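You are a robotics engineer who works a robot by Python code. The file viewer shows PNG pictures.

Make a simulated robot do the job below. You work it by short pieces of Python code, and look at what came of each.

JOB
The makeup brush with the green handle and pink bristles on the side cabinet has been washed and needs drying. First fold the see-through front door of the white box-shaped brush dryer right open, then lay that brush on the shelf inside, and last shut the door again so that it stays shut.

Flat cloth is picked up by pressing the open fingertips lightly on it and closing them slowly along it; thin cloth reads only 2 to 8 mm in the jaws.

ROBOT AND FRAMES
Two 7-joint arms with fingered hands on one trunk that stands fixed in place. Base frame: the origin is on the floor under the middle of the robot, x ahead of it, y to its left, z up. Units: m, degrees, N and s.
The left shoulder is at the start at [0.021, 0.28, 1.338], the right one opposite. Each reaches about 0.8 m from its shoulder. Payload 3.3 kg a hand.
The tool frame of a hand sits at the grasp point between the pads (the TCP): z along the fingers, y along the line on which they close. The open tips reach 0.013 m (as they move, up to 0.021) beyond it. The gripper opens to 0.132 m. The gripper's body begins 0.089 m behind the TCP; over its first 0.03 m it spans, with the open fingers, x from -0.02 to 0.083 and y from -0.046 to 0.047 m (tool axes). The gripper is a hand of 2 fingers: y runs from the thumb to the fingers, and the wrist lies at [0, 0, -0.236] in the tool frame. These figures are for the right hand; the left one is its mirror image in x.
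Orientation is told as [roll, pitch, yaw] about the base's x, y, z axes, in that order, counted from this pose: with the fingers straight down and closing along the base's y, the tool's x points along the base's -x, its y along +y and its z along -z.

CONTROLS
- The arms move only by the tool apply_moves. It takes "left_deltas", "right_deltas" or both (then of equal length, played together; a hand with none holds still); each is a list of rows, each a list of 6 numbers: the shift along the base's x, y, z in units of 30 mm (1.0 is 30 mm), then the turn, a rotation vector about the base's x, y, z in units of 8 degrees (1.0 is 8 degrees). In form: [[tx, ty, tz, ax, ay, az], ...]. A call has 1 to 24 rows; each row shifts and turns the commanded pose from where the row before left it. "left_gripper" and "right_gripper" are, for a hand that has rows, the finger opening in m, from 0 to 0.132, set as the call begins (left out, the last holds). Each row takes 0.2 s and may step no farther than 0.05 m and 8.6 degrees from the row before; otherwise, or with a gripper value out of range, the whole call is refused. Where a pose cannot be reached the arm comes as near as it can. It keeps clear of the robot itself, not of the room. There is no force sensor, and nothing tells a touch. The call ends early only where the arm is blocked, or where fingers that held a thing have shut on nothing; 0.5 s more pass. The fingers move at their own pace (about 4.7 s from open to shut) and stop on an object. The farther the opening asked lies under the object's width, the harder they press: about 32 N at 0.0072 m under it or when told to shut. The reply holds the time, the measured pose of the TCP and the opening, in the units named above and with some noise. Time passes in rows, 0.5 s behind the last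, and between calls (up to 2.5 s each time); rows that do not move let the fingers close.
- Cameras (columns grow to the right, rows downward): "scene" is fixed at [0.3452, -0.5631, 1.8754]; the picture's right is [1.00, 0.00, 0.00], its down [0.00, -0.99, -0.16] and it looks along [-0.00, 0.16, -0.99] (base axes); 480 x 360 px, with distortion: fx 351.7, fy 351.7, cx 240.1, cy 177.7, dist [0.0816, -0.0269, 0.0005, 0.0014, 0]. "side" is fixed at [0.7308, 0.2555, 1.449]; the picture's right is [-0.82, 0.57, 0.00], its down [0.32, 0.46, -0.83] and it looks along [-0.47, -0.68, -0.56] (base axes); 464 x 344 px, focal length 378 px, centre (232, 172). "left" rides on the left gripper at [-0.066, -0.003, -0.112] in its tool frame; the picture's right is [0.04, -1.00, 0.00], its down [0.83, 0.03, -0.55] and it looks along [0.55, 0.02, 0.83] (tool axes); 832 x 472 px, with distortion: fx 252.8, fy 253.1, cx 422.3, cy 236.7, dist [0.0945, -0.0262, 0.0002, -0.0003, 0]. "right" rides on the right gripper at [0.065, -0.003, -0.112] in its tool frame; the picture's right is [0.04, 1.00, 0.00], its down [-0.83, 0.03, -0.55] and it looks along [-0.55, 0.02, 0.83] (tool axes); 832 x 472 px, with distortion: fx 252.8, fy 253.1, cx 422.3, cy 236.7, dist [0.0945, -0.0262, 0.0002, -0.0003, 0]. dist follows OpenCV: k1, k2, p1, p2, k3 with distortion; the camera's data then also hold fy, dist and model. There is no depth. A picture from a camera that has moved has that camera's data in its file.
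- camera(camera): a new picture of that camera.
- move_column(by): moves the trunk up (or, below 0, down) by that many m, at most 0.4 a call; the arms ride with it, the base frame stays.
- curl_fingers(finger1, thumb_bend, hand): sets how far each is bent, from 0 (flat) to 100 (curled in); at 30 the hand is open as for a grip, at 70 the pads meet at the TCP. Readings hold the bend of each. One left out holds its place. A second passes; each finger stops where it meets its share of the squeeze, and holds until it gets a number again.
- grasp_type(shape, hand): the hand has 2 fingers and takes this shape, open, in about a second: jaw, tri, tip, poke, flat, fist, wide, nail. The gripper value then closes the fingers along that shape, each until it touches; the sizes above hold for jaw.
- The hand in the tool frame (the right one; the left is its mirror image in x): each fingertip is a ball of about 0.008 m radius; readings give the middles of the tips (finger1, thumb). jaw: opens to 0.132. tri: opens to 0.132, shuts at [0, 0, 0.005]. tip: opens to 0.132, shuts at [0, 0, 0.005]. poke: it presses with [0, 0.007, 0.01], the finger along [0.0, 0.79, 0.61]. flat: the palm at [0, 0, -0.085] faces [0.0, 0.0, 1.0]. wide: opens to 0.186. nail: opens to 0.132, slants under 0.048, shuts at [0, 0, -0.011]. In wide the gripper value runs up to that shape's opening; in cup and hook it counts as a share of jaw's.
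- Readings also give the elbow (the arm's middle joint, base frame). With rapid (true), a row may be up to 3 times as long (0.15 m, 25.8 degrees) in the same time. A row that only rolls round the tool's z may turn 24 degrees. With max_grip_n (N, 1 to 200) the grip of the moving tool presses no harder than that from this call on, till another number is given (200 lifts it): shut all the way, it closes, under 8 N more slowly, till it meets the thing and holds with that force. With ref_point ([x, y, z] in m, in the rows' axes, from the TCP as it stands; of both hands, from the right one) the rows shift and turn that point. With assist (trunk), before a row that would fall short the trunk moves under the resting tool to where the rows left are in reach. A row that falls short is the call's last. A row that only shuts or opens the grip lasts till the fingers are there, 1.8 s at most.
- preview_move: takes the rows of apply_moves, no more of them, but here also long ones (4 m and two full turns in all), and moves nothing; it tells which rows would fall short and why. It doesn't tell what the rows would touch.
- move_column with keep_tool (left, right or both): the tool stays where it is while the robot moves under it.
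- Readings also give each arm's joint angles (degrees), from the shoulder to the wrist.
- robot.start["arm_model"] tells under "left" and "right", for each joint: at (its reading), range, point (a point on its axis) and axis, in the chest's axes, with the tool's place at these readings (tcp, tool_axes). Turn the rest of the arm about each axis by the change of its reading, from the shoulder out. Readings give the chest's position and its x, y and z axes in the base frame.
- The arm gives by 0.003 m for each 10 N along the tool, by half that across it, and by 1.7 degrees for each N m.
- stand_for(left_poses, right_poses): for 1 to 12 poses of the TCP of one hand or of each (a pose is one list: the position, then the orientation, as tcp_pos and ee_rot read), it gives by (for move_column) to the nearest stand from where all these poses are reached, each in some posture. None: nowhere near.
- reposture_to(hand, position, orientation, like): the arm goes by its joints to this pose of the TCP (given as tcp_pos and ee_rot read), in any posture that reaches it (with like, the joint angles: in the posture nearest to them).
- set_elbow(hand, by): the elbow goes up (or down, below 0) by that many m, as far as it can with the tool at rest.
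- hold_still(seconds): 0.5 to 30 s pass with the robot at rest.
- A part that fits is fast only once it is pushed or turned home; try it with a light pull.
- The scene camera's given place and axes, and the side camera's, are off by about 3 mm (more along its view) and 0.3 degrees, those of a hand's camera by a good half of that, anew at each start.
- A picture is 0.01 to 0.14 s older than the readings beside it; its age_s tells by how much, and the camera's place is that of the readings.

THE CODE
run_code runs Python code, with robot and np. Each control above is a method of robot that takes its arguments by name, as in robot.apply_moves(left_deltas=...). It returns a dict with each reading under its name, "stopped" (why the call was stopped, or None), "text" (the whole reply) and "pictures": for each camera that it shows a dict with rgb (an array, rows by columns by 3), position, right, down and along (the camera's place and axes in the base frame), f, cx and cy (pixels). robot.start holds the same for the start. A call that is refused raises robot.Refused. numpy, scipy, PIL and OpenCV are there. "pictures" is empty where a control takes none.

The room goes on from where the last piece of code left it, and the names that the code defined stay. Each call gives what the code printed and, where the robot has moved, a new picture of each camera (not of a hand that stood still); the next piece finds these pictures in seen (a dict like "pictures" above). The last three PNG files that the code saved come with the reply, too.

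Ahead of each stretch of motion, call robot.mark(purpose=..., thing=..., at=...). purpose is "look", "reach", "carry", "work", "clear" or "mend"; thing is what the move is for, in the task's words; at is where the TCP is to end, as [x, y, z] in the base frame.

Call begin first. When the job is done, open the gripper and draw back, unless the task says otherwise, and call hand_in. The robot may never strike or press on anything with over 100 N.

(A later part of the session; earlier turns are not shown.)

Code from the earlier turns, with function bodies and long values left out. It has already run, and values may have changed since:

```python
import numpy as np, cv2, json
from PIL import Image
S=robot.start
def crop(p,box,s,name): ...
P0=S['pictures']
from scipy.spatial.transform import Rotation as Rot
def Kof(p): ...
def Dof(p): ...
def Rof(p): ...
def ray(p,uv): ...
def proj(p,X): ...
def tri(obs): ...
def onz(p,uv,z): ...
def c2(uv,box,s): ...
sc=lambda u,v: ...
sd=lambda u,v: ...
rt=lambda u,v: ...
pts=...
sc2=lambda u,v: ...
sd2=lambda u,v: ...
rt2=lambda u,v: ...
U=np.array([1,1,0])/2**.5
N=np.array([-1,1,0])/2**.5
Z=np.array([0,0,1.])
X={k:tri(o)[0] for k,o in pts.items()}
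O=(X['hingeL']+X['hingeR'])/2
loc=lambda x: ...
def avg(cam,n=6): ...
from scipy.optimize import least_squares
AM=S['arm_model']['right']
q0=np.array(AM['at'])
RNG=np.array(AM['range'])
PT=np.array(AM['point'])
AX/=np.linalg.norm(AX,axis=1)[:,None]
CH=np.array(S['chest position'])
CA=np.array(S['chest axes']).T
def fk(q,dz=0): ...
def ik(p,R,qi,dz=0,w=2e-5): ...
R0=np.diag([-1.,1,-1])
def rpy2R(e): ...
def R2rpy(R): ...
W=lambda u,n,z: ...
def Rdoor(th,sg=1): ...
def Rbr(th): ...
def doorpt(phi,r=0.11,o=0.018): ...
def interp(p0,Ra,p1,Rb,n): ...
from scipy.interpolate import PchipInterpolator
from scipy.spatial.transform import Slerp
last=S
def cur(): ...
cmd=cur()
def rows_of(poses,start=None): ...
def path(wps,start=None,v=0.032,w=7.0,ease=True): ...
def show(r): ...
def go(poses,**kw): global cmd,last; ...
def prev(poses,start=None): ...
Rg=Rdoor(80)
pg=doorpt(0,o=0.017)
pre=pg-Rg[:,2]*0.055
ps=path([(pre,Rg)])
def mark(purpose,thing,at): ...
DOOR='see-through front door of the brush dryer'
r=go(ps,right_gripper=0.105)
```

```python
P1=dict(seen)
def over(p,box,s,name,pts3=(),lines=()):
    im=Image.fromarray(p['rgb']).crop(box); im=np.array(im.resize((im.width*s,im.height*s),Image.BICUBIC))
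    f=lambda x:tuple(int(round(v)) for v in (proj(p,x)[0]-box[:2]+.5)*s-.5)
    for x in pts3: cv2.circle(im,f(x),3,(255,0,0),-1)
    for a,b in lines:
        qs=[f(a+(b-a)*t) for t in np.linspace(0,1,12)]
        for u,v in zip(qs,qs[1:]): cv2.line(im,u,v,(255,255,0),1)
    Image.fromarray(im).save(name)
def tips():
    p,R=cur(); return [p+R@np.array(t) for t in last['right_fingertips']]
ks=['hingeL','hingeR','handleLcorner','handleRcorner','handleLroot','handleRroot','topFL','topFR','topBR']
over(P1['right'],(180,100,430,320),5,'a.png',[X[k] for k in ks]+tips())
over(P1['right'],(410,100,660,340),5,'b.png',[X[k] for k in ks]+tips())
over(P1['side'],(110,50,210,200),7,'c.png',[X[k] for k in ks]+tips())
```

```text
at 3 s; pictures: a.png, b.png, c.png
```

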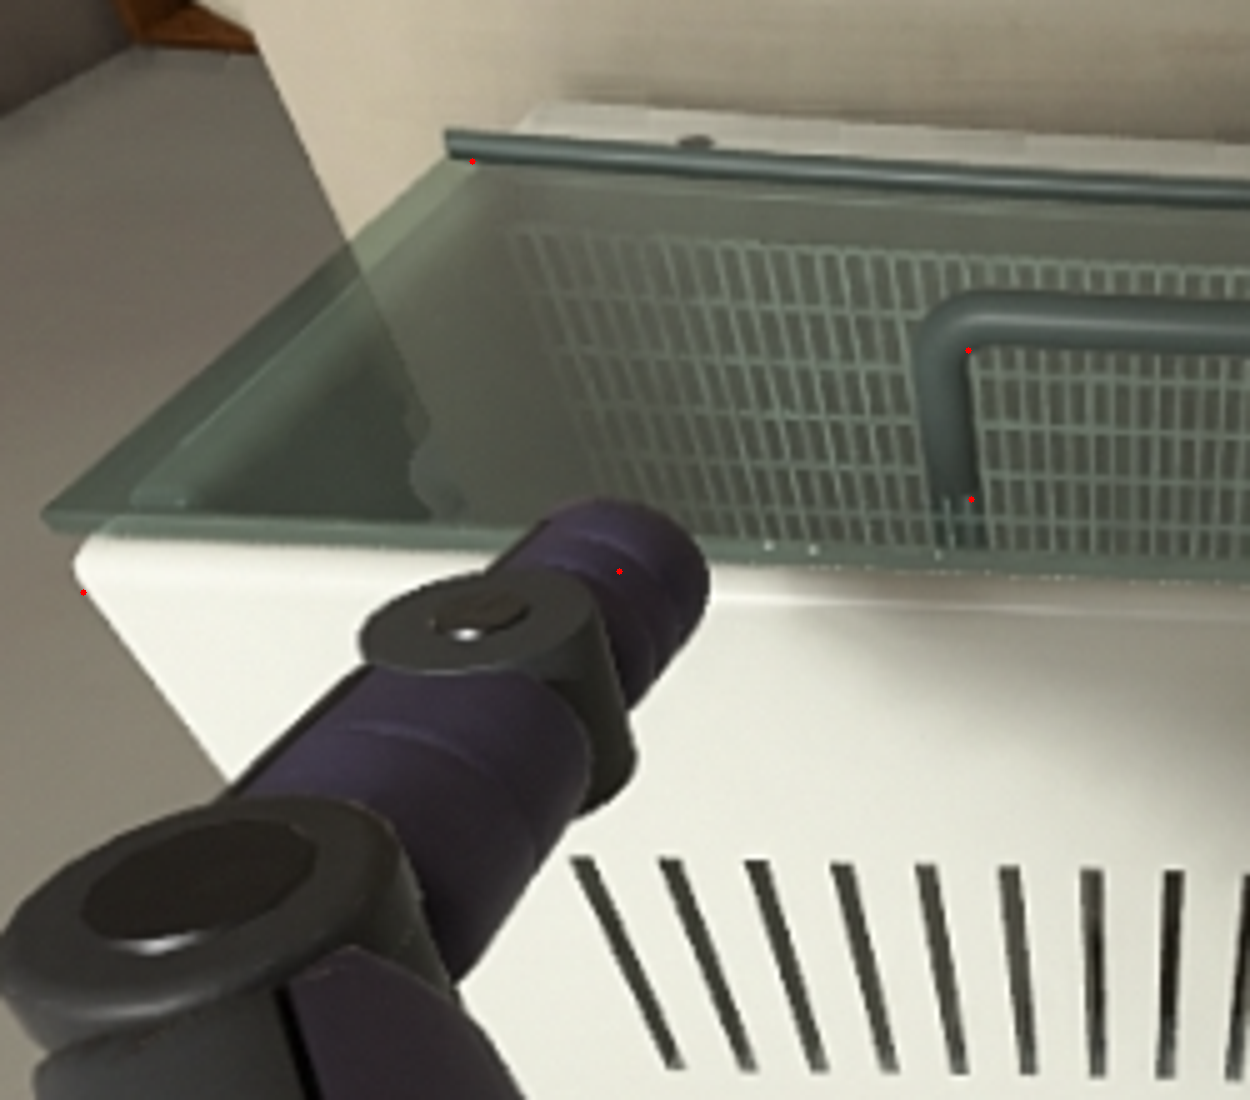

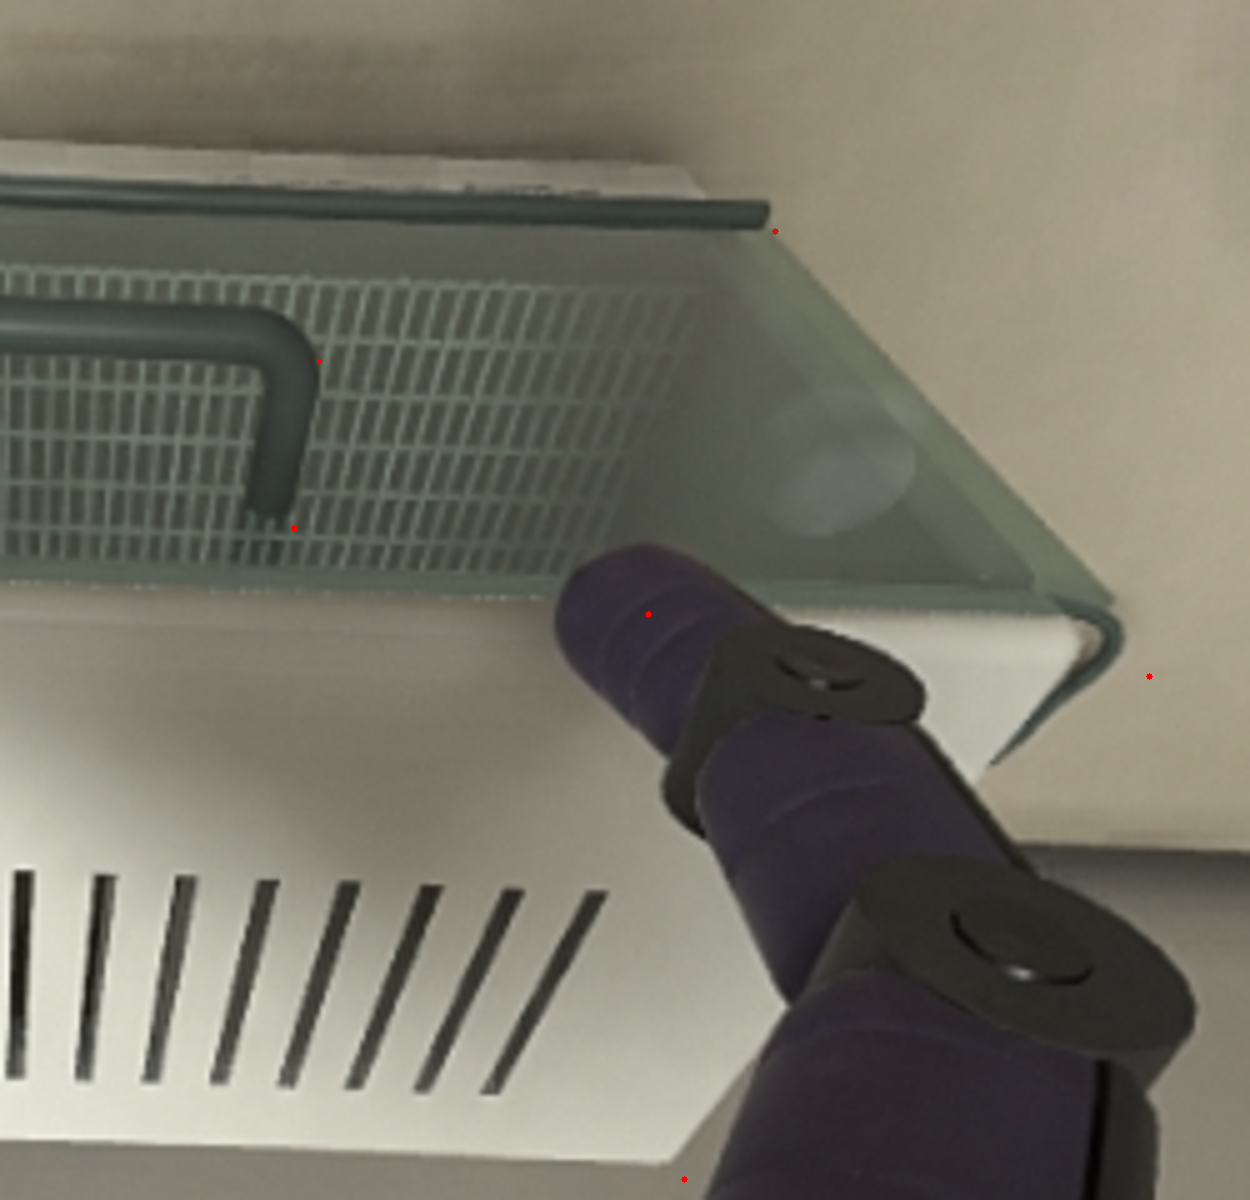

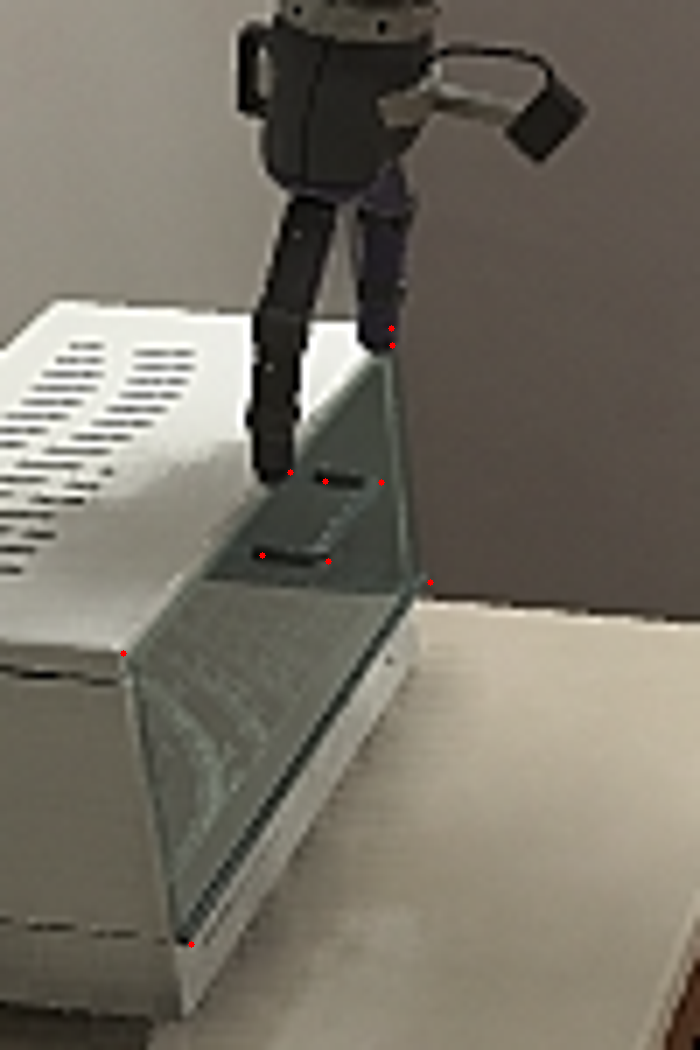

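```python
ra=lambda u,v:(P1['right'],c2((u,v),(180,100),5)); rb=lambda u,v:(P1['right'],c2((u,v),(410,100),5)); s1=lambda u,v:(P1['side'],c2((u,v),(110,50),7))
for P in (P0,P1):
    for k in P: P[k]['name']=k
pts['hingeL'].append(ra(447,143)); pts['hingeR'].append(rb(767,214))
pts['handleLcorner'].append(ra(953,328)); pts['handleRcorner'].append(rb(283,346))
pts['handleLroot'].append(ra(954,490)); pts['handleRroot'].append(rb(268,508))
pts['topBR'].append(rb(672,1163)); pts['botFR'].append(rb(682,165)); pts['botFL'].append(ra(548,101))
pts['jar'].append((P1['right'],(675.5,31.5)))
t1=tips()
known=[(t1[0],rb(636,615)),(t1[1],ra(627,573)),(t1[0],s1(273,464)),(t1[1],s1(376,336))]
pl=np.array(S['left_tcp_pos']); pr=np.array(S['right_tcp_pos'])
known+=[(pr+[0,0.074,-0.005],(P0['side'],c2((447,858),(180,0),7))),(pr+[0,-0.074,-0.005],(P0['side'],c2((182,690),(180,0),7))),
(pl+[0,0.074,-0.005],(P0['side'],c2((622,957),(310,0),6))),(pl+[0,-0.0746,-0.005],(P0['side'],c2((122,714),(310,0),6)))]
names=['scene','side','right','left']
CORR={n:np.zeros(6) for n in names}
def fix(p,name=None,C=None):
    c=(C or CORR)[name or p['name']]; R=Rof(p); q=dict(p); q['position']=p['position']+R@c[:3]
    R2=R@Rot.from_rotvec(c[3:]).as_matrix(); q['right'],q['down'],q['along']=R2.T; return q
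def ba():
    global CORR,X
    keys=list(pts); x0=np.r_[np.zeros(24),np.concatenate([tri(pts[k])[0] for k in keys])]
    def f(x):
        C={n:x[6*i:6*i+6] for i,n in enumerate(names)}; res=[]
        for n in names: res+=list(C[n]/(np.array([.002,.002,.004,.004,.004,.004])*(1 if n in('scene','side') else .55)))
        for i,k in enumerate(keys):
            for p,uv in pts[k]: res+=list((proj(fix(p,C=C),x[24+3*i:27+3*i])[0]-uv)/(0.5 if p['name'] in('scene','side') else 0.8))
        for Xk,(p,uv) in known: res+=list((proj(fix(p,C=C),Xk)[0]-uv)/(0.7 if p['name'] in('scene','side') else 1.5))
        return np.array(res)
    s=least_squares(f,x0,loss='soft_l1',x_scale=0.001)
    CORR={n:s.x[6*i:6*i+6] for i,n in enumerate(names)}; X={k:s.x[24+3*i:27+3*i] for i,k in enumerate(keys)}
    print(CORR)
    for k in keys: print(k,loc(X[k]),[np.round(proj(fix(p),X[k])[0]-uv,1).tolist() for p,uv in pts[k]])
    print([np.round(proj(fix(p),Xk)[0]-uv,1).tolist() for Xk,(p,uv) in known])
ba()
# finger joints in tool frame
p,R=cur()
for o in [ra(478,612),ra(198,875),rb(820,665),rb(1020,937)]:
    a,d=ray(fix(o[0]),o[1]); a=R.T@(a-p); d=R.T@d; print(a+d*(0.011-a[0])/d[0])
def onn(p,uv,n):
    o,d=ray(p,uv); return o+d*(n-(o-O)@N)/(d@N)
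for o in [ra(42,515),rb(1115,597)]: print('door top',loc(onn(fix(o[0]),o[1],0.002)))
```

```text
{'scene': array([-0.0005,  0.0005,  0.002 , -0.0022, -0.0054, -0.0042]), 'side': array([ 0.0004,  0.001 ,  0.0026, -0.0015,  0.0043,  0.0009]), 'right': array([ 0.0002, -0.0002, -0.0014, -0.0011,  0.0008,  0.0027]), 'left': array([ 0.    ,  0.0003,  0.0001, -0.0006, -0.    ,  0.0008])}
topFR [ 0.146  -0.0031  0.9742] [[-0.2, -0.1], [-0.2, 0.0]]
topBR [ 0.1456 -0.1595  0.9757] [[-0.0, -0.2], [-0.3, -0.1], [-0.3, -0.3], [0.1, -0.1]]
topFL [-0.151  -0.0027  0.9752] [[-0.0, -0.0], [-0.0, 0.0]]
button [-0.1118 -0.0369  0.9782] [[0.2, 0.1], [0.3, -0.0]]
hingeL [-0.1534  0.0018  0.847 ] [[0.0, 0.1], [0.4, -0.1], [-0.1, -0.8], [0.9, 0.3]]
hingeR [0.1467 0.0032 0.8491] [[0.2, 0.1], [0.5, -0.2], [0.9, 0.9], [-0.5, 0.0]]
handleLcorner [-0.0353  0.0293  0.9597] [[0.3, -0.2], [0.4, -0.3], [0.5, 0.3], [-1.2, 0.2]]
handleRcorner [0.0305 0.028  0.9554] [[-0.0, 0.3], [-0.5, 0.5], [-1.0, -0.0], [0.5, -0.5]]
handleLroot [-0.0377  0.0026  0.9564] [[0.2, 0.0], [-0.2, 0.1], [-0.3, 1.0], [-0.2, -1.3]]
handleRroot [0.0322 0.0022 0.9571] [[-0.4, 0.1], [-0.3, 0.2], [-0.2, 0.2], [0.2, -0.1]]
botFR [ 0.1462 -0.0036  0.809 ] [[0.3, 0.1], [0.0, -0.8], [0.2, 0.9]]
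botFL [-0.1543 -0.0066  0.7997] [[-0.2, -0.8], [0.5, -1.0], [0.1, 0.3]]
btip [0.4959 0.1375 0.8094] [[0.2, -0.1], [-0.0, -0.1], [0.1, -0.4]]
bferr [0.3869 0.1384 0.8147] [[-0.6, -0.1], [-0.2, 0.1], [-0.1, 0.2]]
bneck [0.351  0.1374 0.8131] [[-0.5, 0.0], [-0.4, -0.0], [0.4, -0.0]]
bhead [0.3356 0.1371 0.8105] [[0.1, 0.0], [0.1, 0.0], [-0.1, 0.1]]
jar [0.2169 0.0882 0.8188] [[0.1, -0.1], [0.3, -0.1], [0.2, -0.2], [-0.0, 0.2]]
bowl [0.3369 0.0568 0.8304] [[0.0, 0.4], [0.3, 0.1], [0.2, 0.6]]
cabcorner [-0.2107  0.1763  0.801 ] [[-0.0, -0.1], [-0.2, 0.1], [0.0, 0.3]]
[[0.3, -0.2], [-1.2, 0.2], [0.4, 0.0], [0.3, 0.2], [-0.3, 0.1], [-0.1, 0.4], [-0.2, -0.1], [0.5, 0.1]]
[ 0.011  -0.0604 -0.0209]
[ 0.011  -0.0615 -0.0521]
[ 0.011   0.0617 -0.0218]
[ 0.011  0.058 -0.053]
door top [-0.1517  0.002   0.9732]
door top [0.1472 0.002  0.9721]
at 3 s; pictures: none, as the robot has not moved
```

```python
O=O+U*(-0.003)+N*0.0025
HZ=0.848
def dpose(phi,th=None,r=0.109,o=0.0165,deep=0.003):
    if th is None: th=80-phi*74/90
    a=np.radians(phi); R=Rdoor(th)
    return W(0,r*np.sin(a)+o*np.cos(a),HZ+r*np.cos(a)-o*np.sin(a))+R[:,2]*deep,R
mark('reach',DOOR,dpose(0)[0])
r=go(path([dpose(0)],v=0.025))
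```

```text
stopped None t 5.1 loc [-0.0003  0.0169  0.9542] rot [0.0, -10.0, -44.6] w 0.1036
  err [-0.0003  0.0009  0.0002] [0.  0.  0.4] q [-65.4, 115.9, 17.7, 69.3, -38.2, 17.4, 56.3] tips [[0.0003, 0.0601, 0.0048], [0.0004, -0.0613, 0.005]] [38.0, 39.0] elbow [0.1553, -0.5366, 1.3715]
at 5 s; pictures: scene, right, side
```

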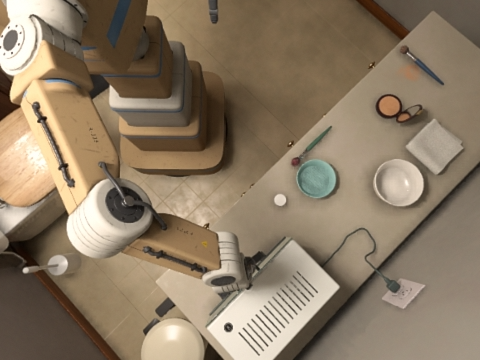

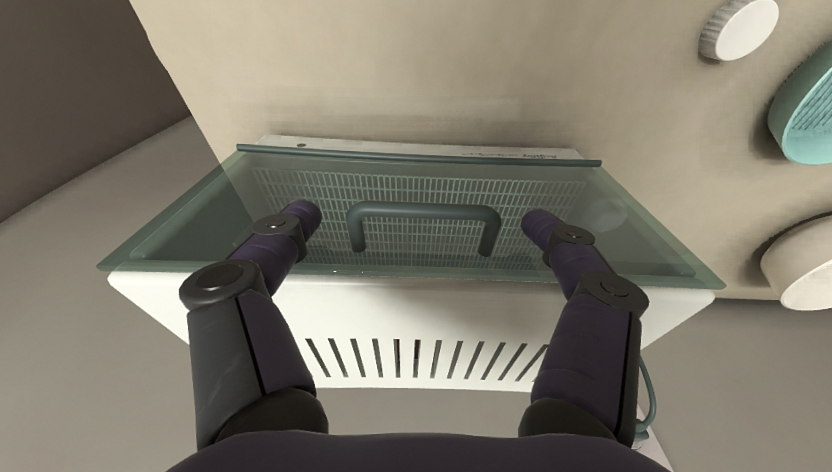

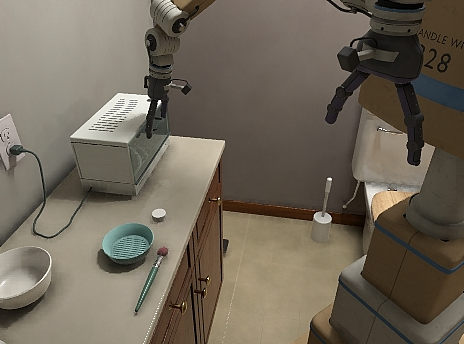

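```python
def grab():
    P={k:dict(v,name=k) for k,v in seen.items()}; return P
P2=grab()
r=go([cmd],right_gripper=0.062,max_grip_n=18)
P3={k:dict(v,name=k) for k,v in r['pictures'].items()}
def dpt(phi,u,r,o):
    a=np.radians(phi); return W(u,r*np.sin(a)+o*np.cos(a),HZ+r*np.cos(a)-o*np.sin(a))
def doorlines(phi):
    c=[dpt(phi,*x) for x in [(-.15,0,0),(-.15,.125,0),(.15,.125,0),(.15,0,0),(-.15,0,0)]]
    h=[dpt(phi,*x) for x in [(-.035,.109,0),(-.035,.109,.029),(.035,.109,.029),(.035,.109,0)]]
    return list(zip(c,c[1:]))+list(zip(h,h[1:]))
over(fix(P3['right']),(80,110,750,330),2,'a.png',tips(),doorlines(0))
over(fix(P3['right']),(290,180,560,300),5,'b.png',tips(),doorlines(0))
```

```text
stopped None t 6.6 loc [0.0013 0.0165 0.9534] rot [-0.2, -10.0, -44.6] w 0.0674
  err [ 0.0013  0.0005 -0.0006] [-0.14  0.14  0.37] q [-65.6, 116.0, 17.8, 69.4, -38.1, 17.3, 56.4] tips [[-0.0003, 0.0401, 0.0044], [-0.0001, -0.0436, 0.0048]] [50.0, 49.0] elbow [0.1553, -0.5366, 1.3715]
Traceback (most recent call last):
  File "code11", line 13, in <module>
    over(fix(P3['right']),(80,110,750,330),2,'a.png',tips(),doorlines(0))
             ~~^^^^^^^^^
KeyError: 'right'
at 7 s; pictures: scene, right, side
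```

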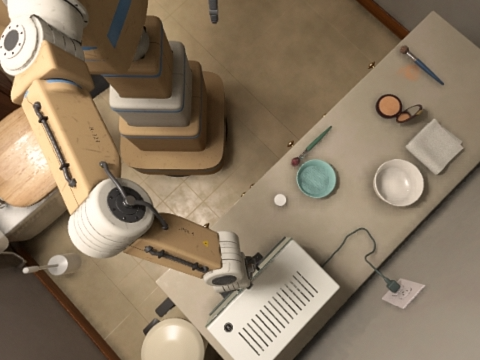

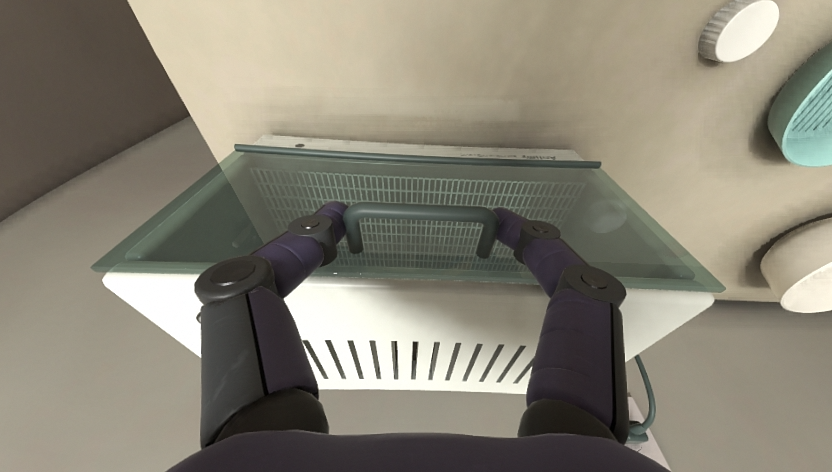

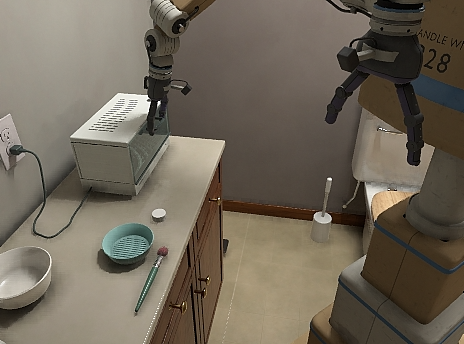

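```python
P3=grab()
over(fix(P3['right']),(80,110,750,330),2,'a.png',tips(),doorlines(0))
over(fix(P3['right']),(280,180,570,300),5,'b.png',tips(),doorlines(0))
print(r['text'])
```

```text
clock: 6.6
left_tcp_pos: [0.2825, -0.0335, 1.1808]
left_ee_rot: [0.1, 0.0, 0.0]
left_width: 0.132
left_shape: jaw
left_bend: [30.0, 30.0]
left_fingertips: [[-0.0004, 0.0743, 0.0057], [0.0006, -0.0746, 0.0046]]
left_joint angles: [122.6, -14.5, -89.8, 87.2, -82.8, 31.5, -76.1]
left_elbow: [0.2541, 0.1798, 1.4854]
right_tcp_pos: [0.3524, -0.6631, 0.9534]
right_ee_rot: [-0.2, -10.0, -44.6]
right_width: 0.0674
right_shape: jaw
right_bend: [50.0, 49.0]
right_fingertips: [[-0.0003, 0.0401, 0.0044], [-0.0001, -0.0436, 0.0048]]
right_joint angles: [-65.6, 116.0, 17.8, 69.4, -38.1, 17.3, 56.4]
right_elbow: [0.1553, -0.5366, 1.3715]
right joints allow a turn about the tool's z of: [110.0, -260.0]
trunk travel left (down, up): [-0.619, 0.142]
chest position: [0.0063, -0.0062, 1.3351]
chest axes: [[1.0, 0.0001, -0.0073], [-0.0001, 1.0, 0.0031], [0.0073, -0.0031, 1.0]]
at 7 s; pictures: a.png, b.png
```

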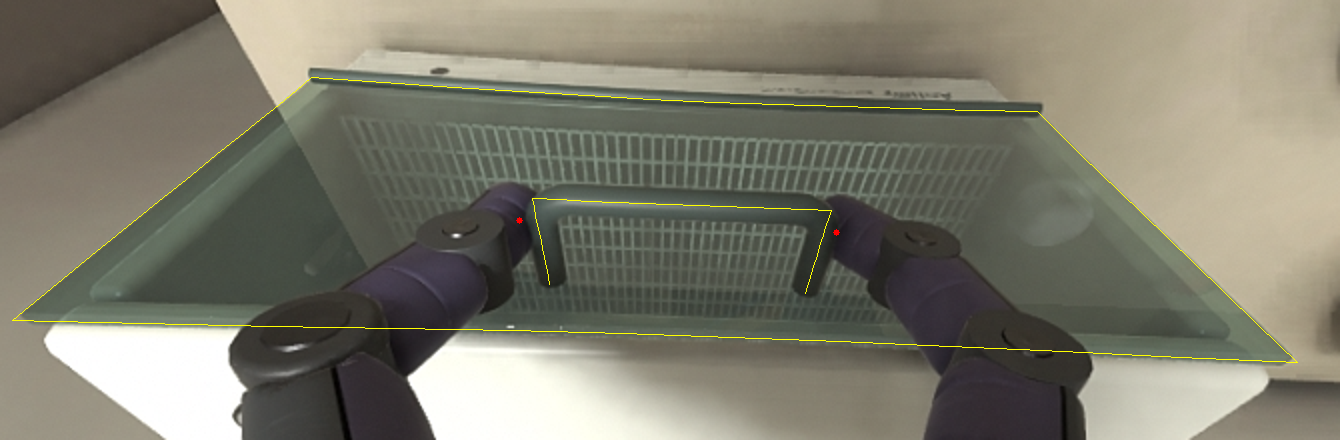

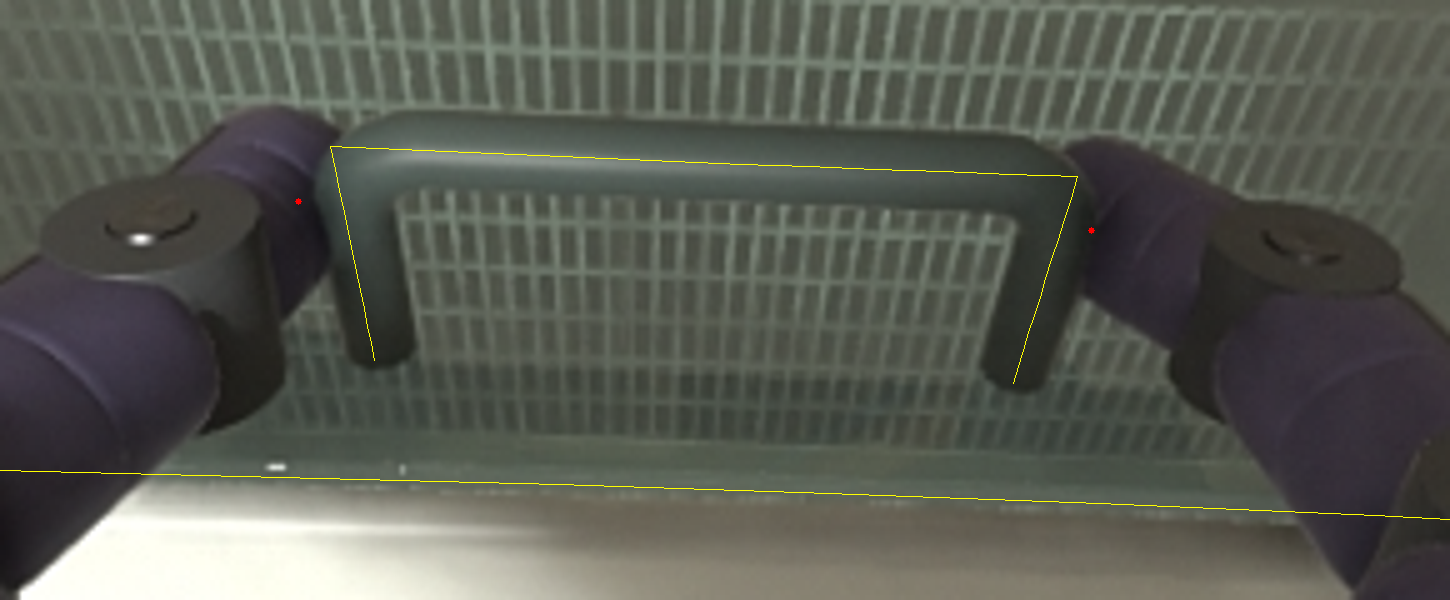

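```python
mark('work',DOOR,dpose(90)[0])
r=go([dpose(a) for a in (2,5,10,16,23,30,37,42,45)])
def snap(*cams):
    return {c:dict(robot.camera(camera=c)['pictures'][c],name=c) for c in cams}
P4=snap('right','side','scene')
over(fix(P4['right']),(0,60,832,400),2,'a.png',tips(),doorlines(45))
over(fix(P4['side']),(60,70,260,220),6,'b.png',tips(),doorlines(45))
```

```text
stopped None t 8.9 loc [0.0003 0.0869 0.9123] rot [-0.3, -46.8, -44.6] w 0.0669
  err [0.0003 0.0004 0.0009] [-0.    0.29  0.18] q [-39.9, 74.4, -10.3, 109.8, 10.3, -53.0, 11.5] tips [[-0.0003, 0.0401, 0.0044], [-0.0001, -0.0436, 0.0048]] [51.0, 49.0] elbow [-0.013, -0.559, 1.2547]
at 9 s; pictures: scene, right, side, a.png, b.png
```

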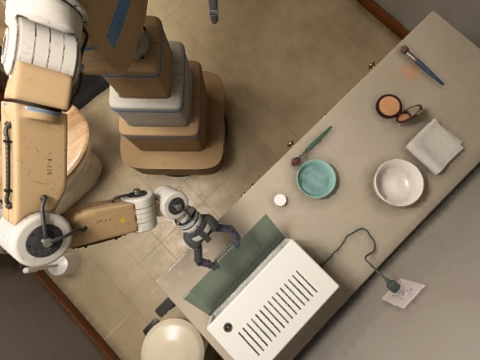

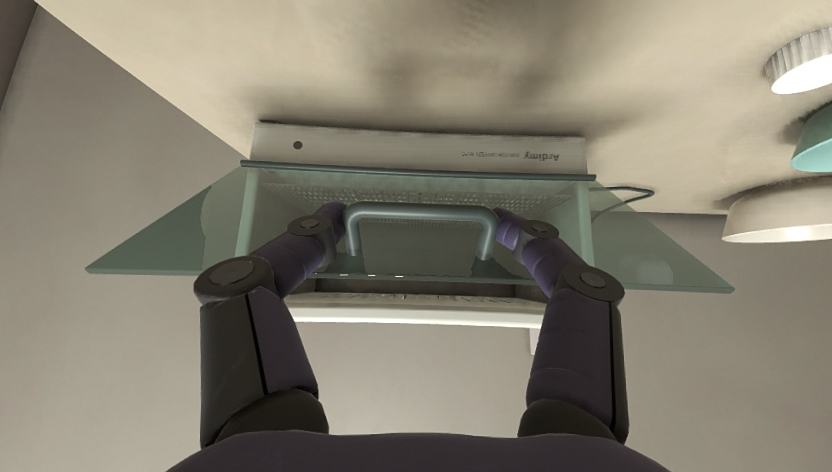

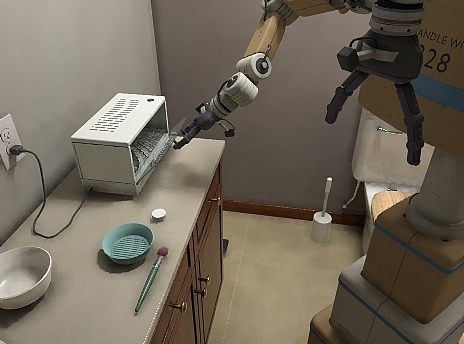

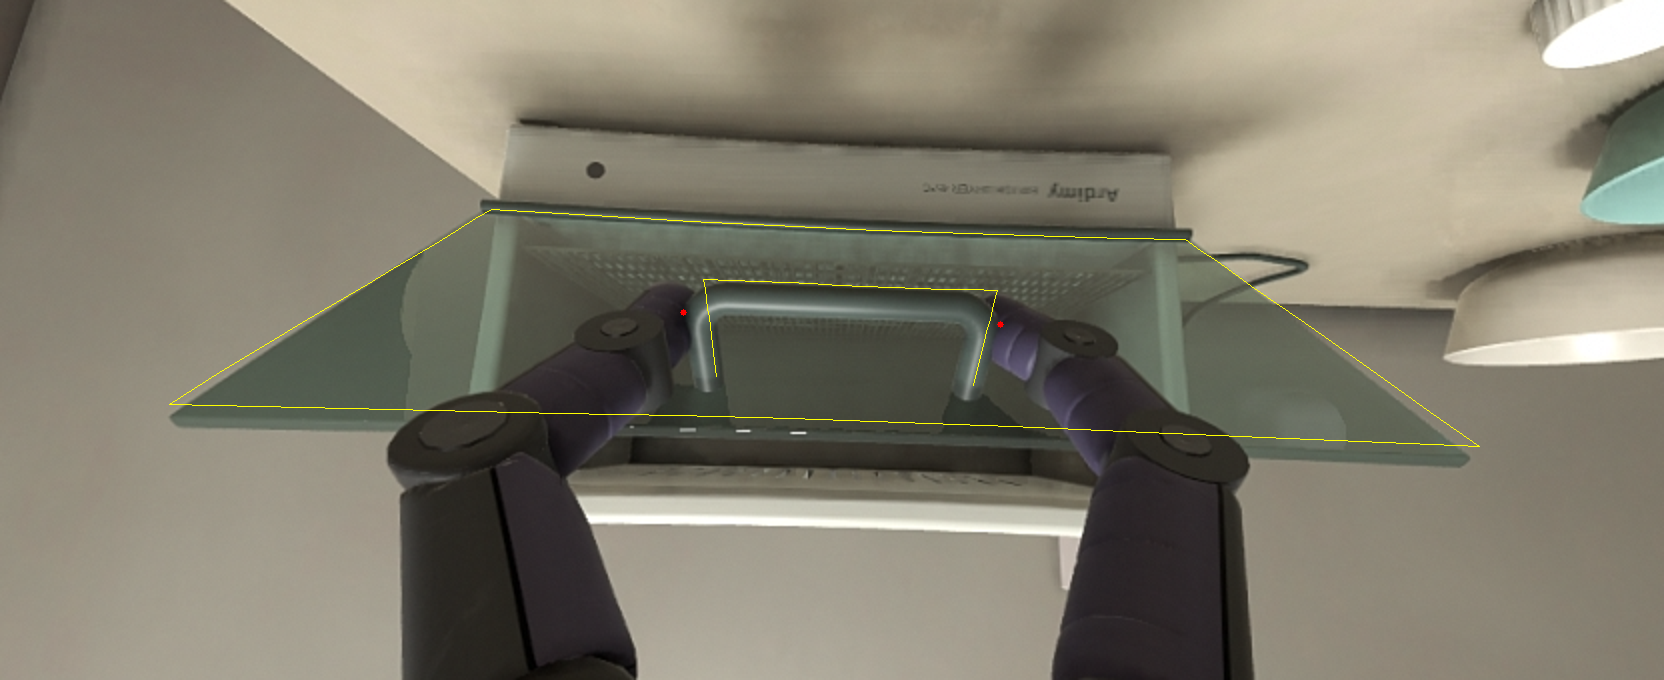

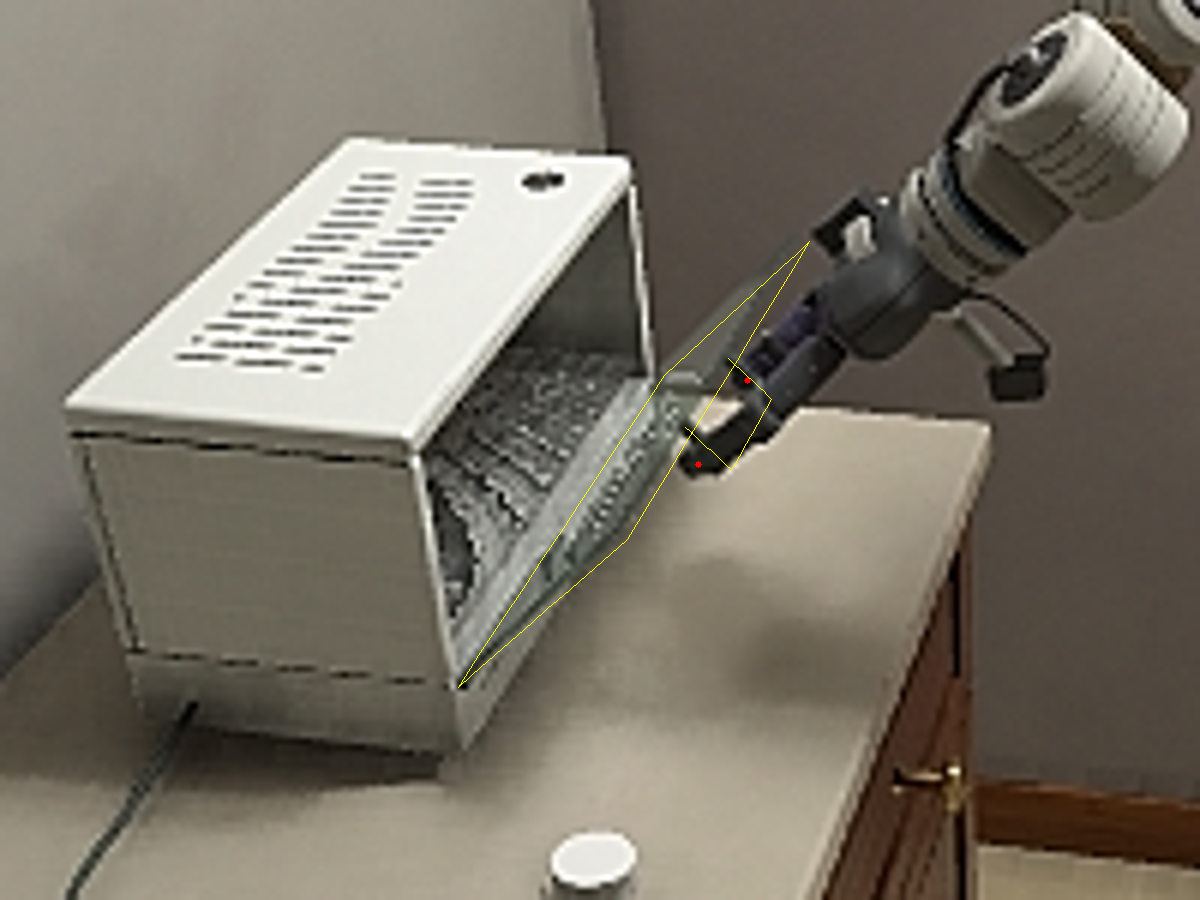

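```python
def shift(pa,pb,c,h=7):
    ga=cv2.cvtColor(pa['rgb'],cv2.COLOR_RGB2GRAY); gb=cv2.cvtColor(pb['rgb'],cv2.COLOR_RGB2GRAY)
    x,y=int(c[0]),int(c[1]); s=8
    t=cv2.resize(ga[y-h:y+h+1,x-h:x+h+1],None,fx=s,fy=s,interpolation=cv2.INTER_CUBIC); m=5
    im=cv2.resize(gb[y-h-m:y+h+m+1,x-h-m:x+h+m+1],None,fx=s,fy=s,interpolation=cv2.INTER_CUBIC)
    R=cv2.matchTemplate(im,t,cv2.TM_CCOEFF_NORMED); _,v,_,l=cv2.minMaxLoc(R); return np.array(l)/s-m,round(v,2)
def dshift(P):
    for c in [(228,327),(339,287),(298,273),(293,240)]:
        d,v=shift(P0['scene'],P['scene'],c,5); print(c,d,v,loc(onz(P0['scene'],c+d,0.976))-loc(onz(P0['scene'],c,0.976)))
    for c in [(150,100),(70,137),(118,93),(127,143)]: print(c,shift(P0['side'],P['side'],c,4))
dshift(P3); dshift(P4)
over(fix(P4['right']),(70,100,400,340),4,'a.png')
over(fix(P4['right']),(420,100,750,340),4,'b.png')
```

```text
(228, 327) [0. 0.] 1.0 [0. 0. 0.]
(339, 287) [0. 0.] 1.0 [0. 0. 0.]
(298, 273) [0.    0.125] 0.93 [-0.0002 -0.0002  0.    ]
(293, 240) [0. 0.] 0.98 [0. 0. 0.]
(150, 100) (array([3.625, 3.5  ]), 0.26)
(70, 137) (array([0., 0.]), 0.99)
(118, 93) (array([0., 0.]), 1.0)
(127, 143) (array([-0.125,  0.   ]), 0.98)
(228, 327) [-0.375  0.   ] 0.99 [-0.0006  0.0006  0.    ]
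(339, 287) [-0.625 -0.625] 1.0 [-0.     0.002  0.   ]
(298, 273) [-0.5  -0.25] 0.98 [-0.0004  0.0013  0.    ]
(293, 240) [-1.  -0.5] 0.89 [-0.0009  0.0026  0.    ]
(150, 100) (array([ 0.25 , -0.125]), 0.98)
(70, 137) (array([0.75, 0.  ]), 0.98)
(118, 93) (array([0.25, 0.  ]), 1.0)
(127, 143) (array([1.25, 0.  ]), 0.85)
at 9 s; pictures: a.png, b.png
```

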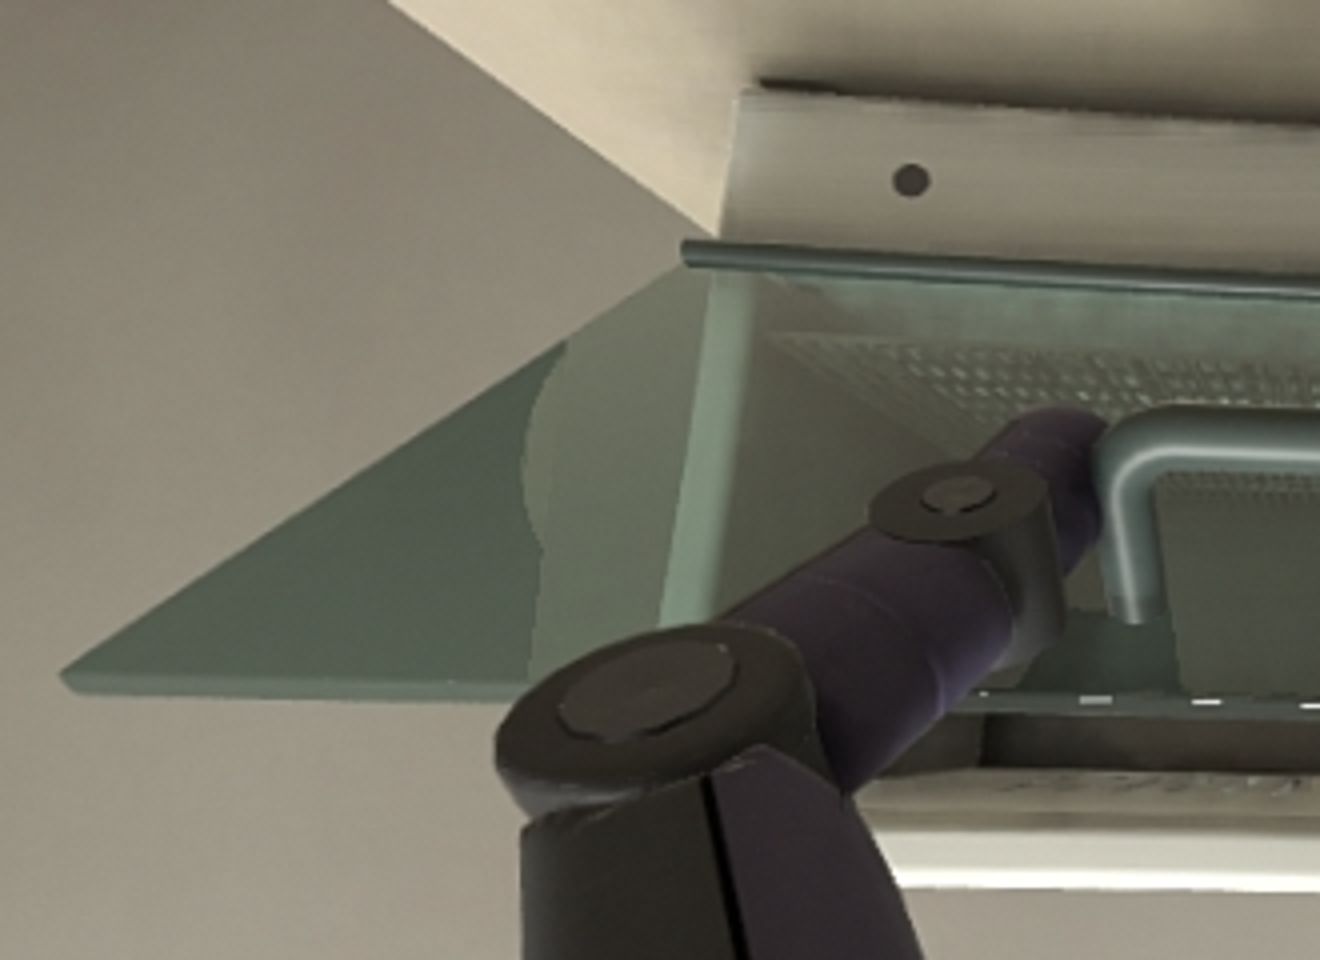

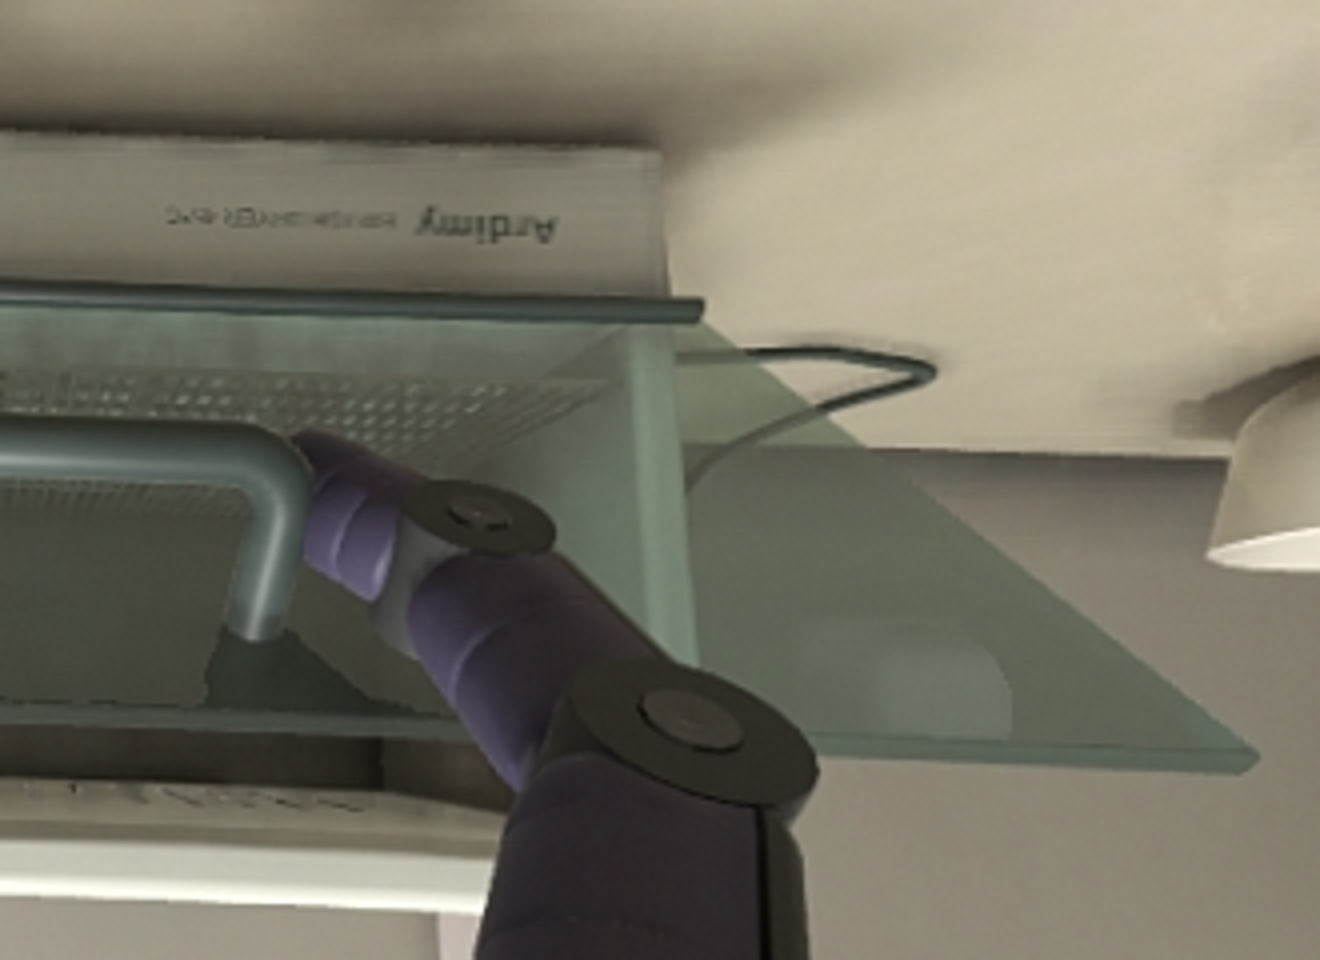

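```python
O=O+N*0.001
r=go([dpose(a) for a in (48,54,61,68,75,81,85,88,90)])
P5=snap('right','side','scene')
dshift(P5)
over(fix(P5['right']),(0,60,832,400),2,'a.png',tips(),doorlines(90))
over(fix(P5['side']),(60,70,290,240),6,'b.png',tips(),doorlines(90))
```

```text
stopped None t 11.3 loc [-0.      0.1063  0.8327] rot [-1.6, -84.0, -43.6] w 0.0663
  err [-0.      0.0002  0.0015] [-0.12  0.12 -0.19] q [-5.9, 20.8, -35.8, 36.2, 70.4, -0.6, -18.4] tips [[-0.0003, 0.038, 0.0059], [-0.0001, -0.0436, 0.0048]] [51.0, 48.0] elbow [0.0141, -0.3701, 1.0588]
(228, 327) [-0.5  0. ] 0.98 [-0.0008  0.0008  0.    ]
(339, 287) [-0.75 -0.75] 1.0 [-0.      0.0024  0.    ]
(298, 273) [-0.625 -0.375] 0.98 [-0.0004  0.0017  0.    ]
(293, 240) [-1.25 -0.75] 0.9 [-0.0009  0.0035  0.    ]
(150, 100) (array([ 0.25 , -0.125]), 0.98)
(70, 137) (array([0.875, 0.   ]), 0.98)
(118, 93) (array([0.25, 0.  ]), 1.0)
(127, 143) (array([1.25, 0.  ]), 0.85)
at 11 s; pictures: scene, right, side, a.png, b.png
```

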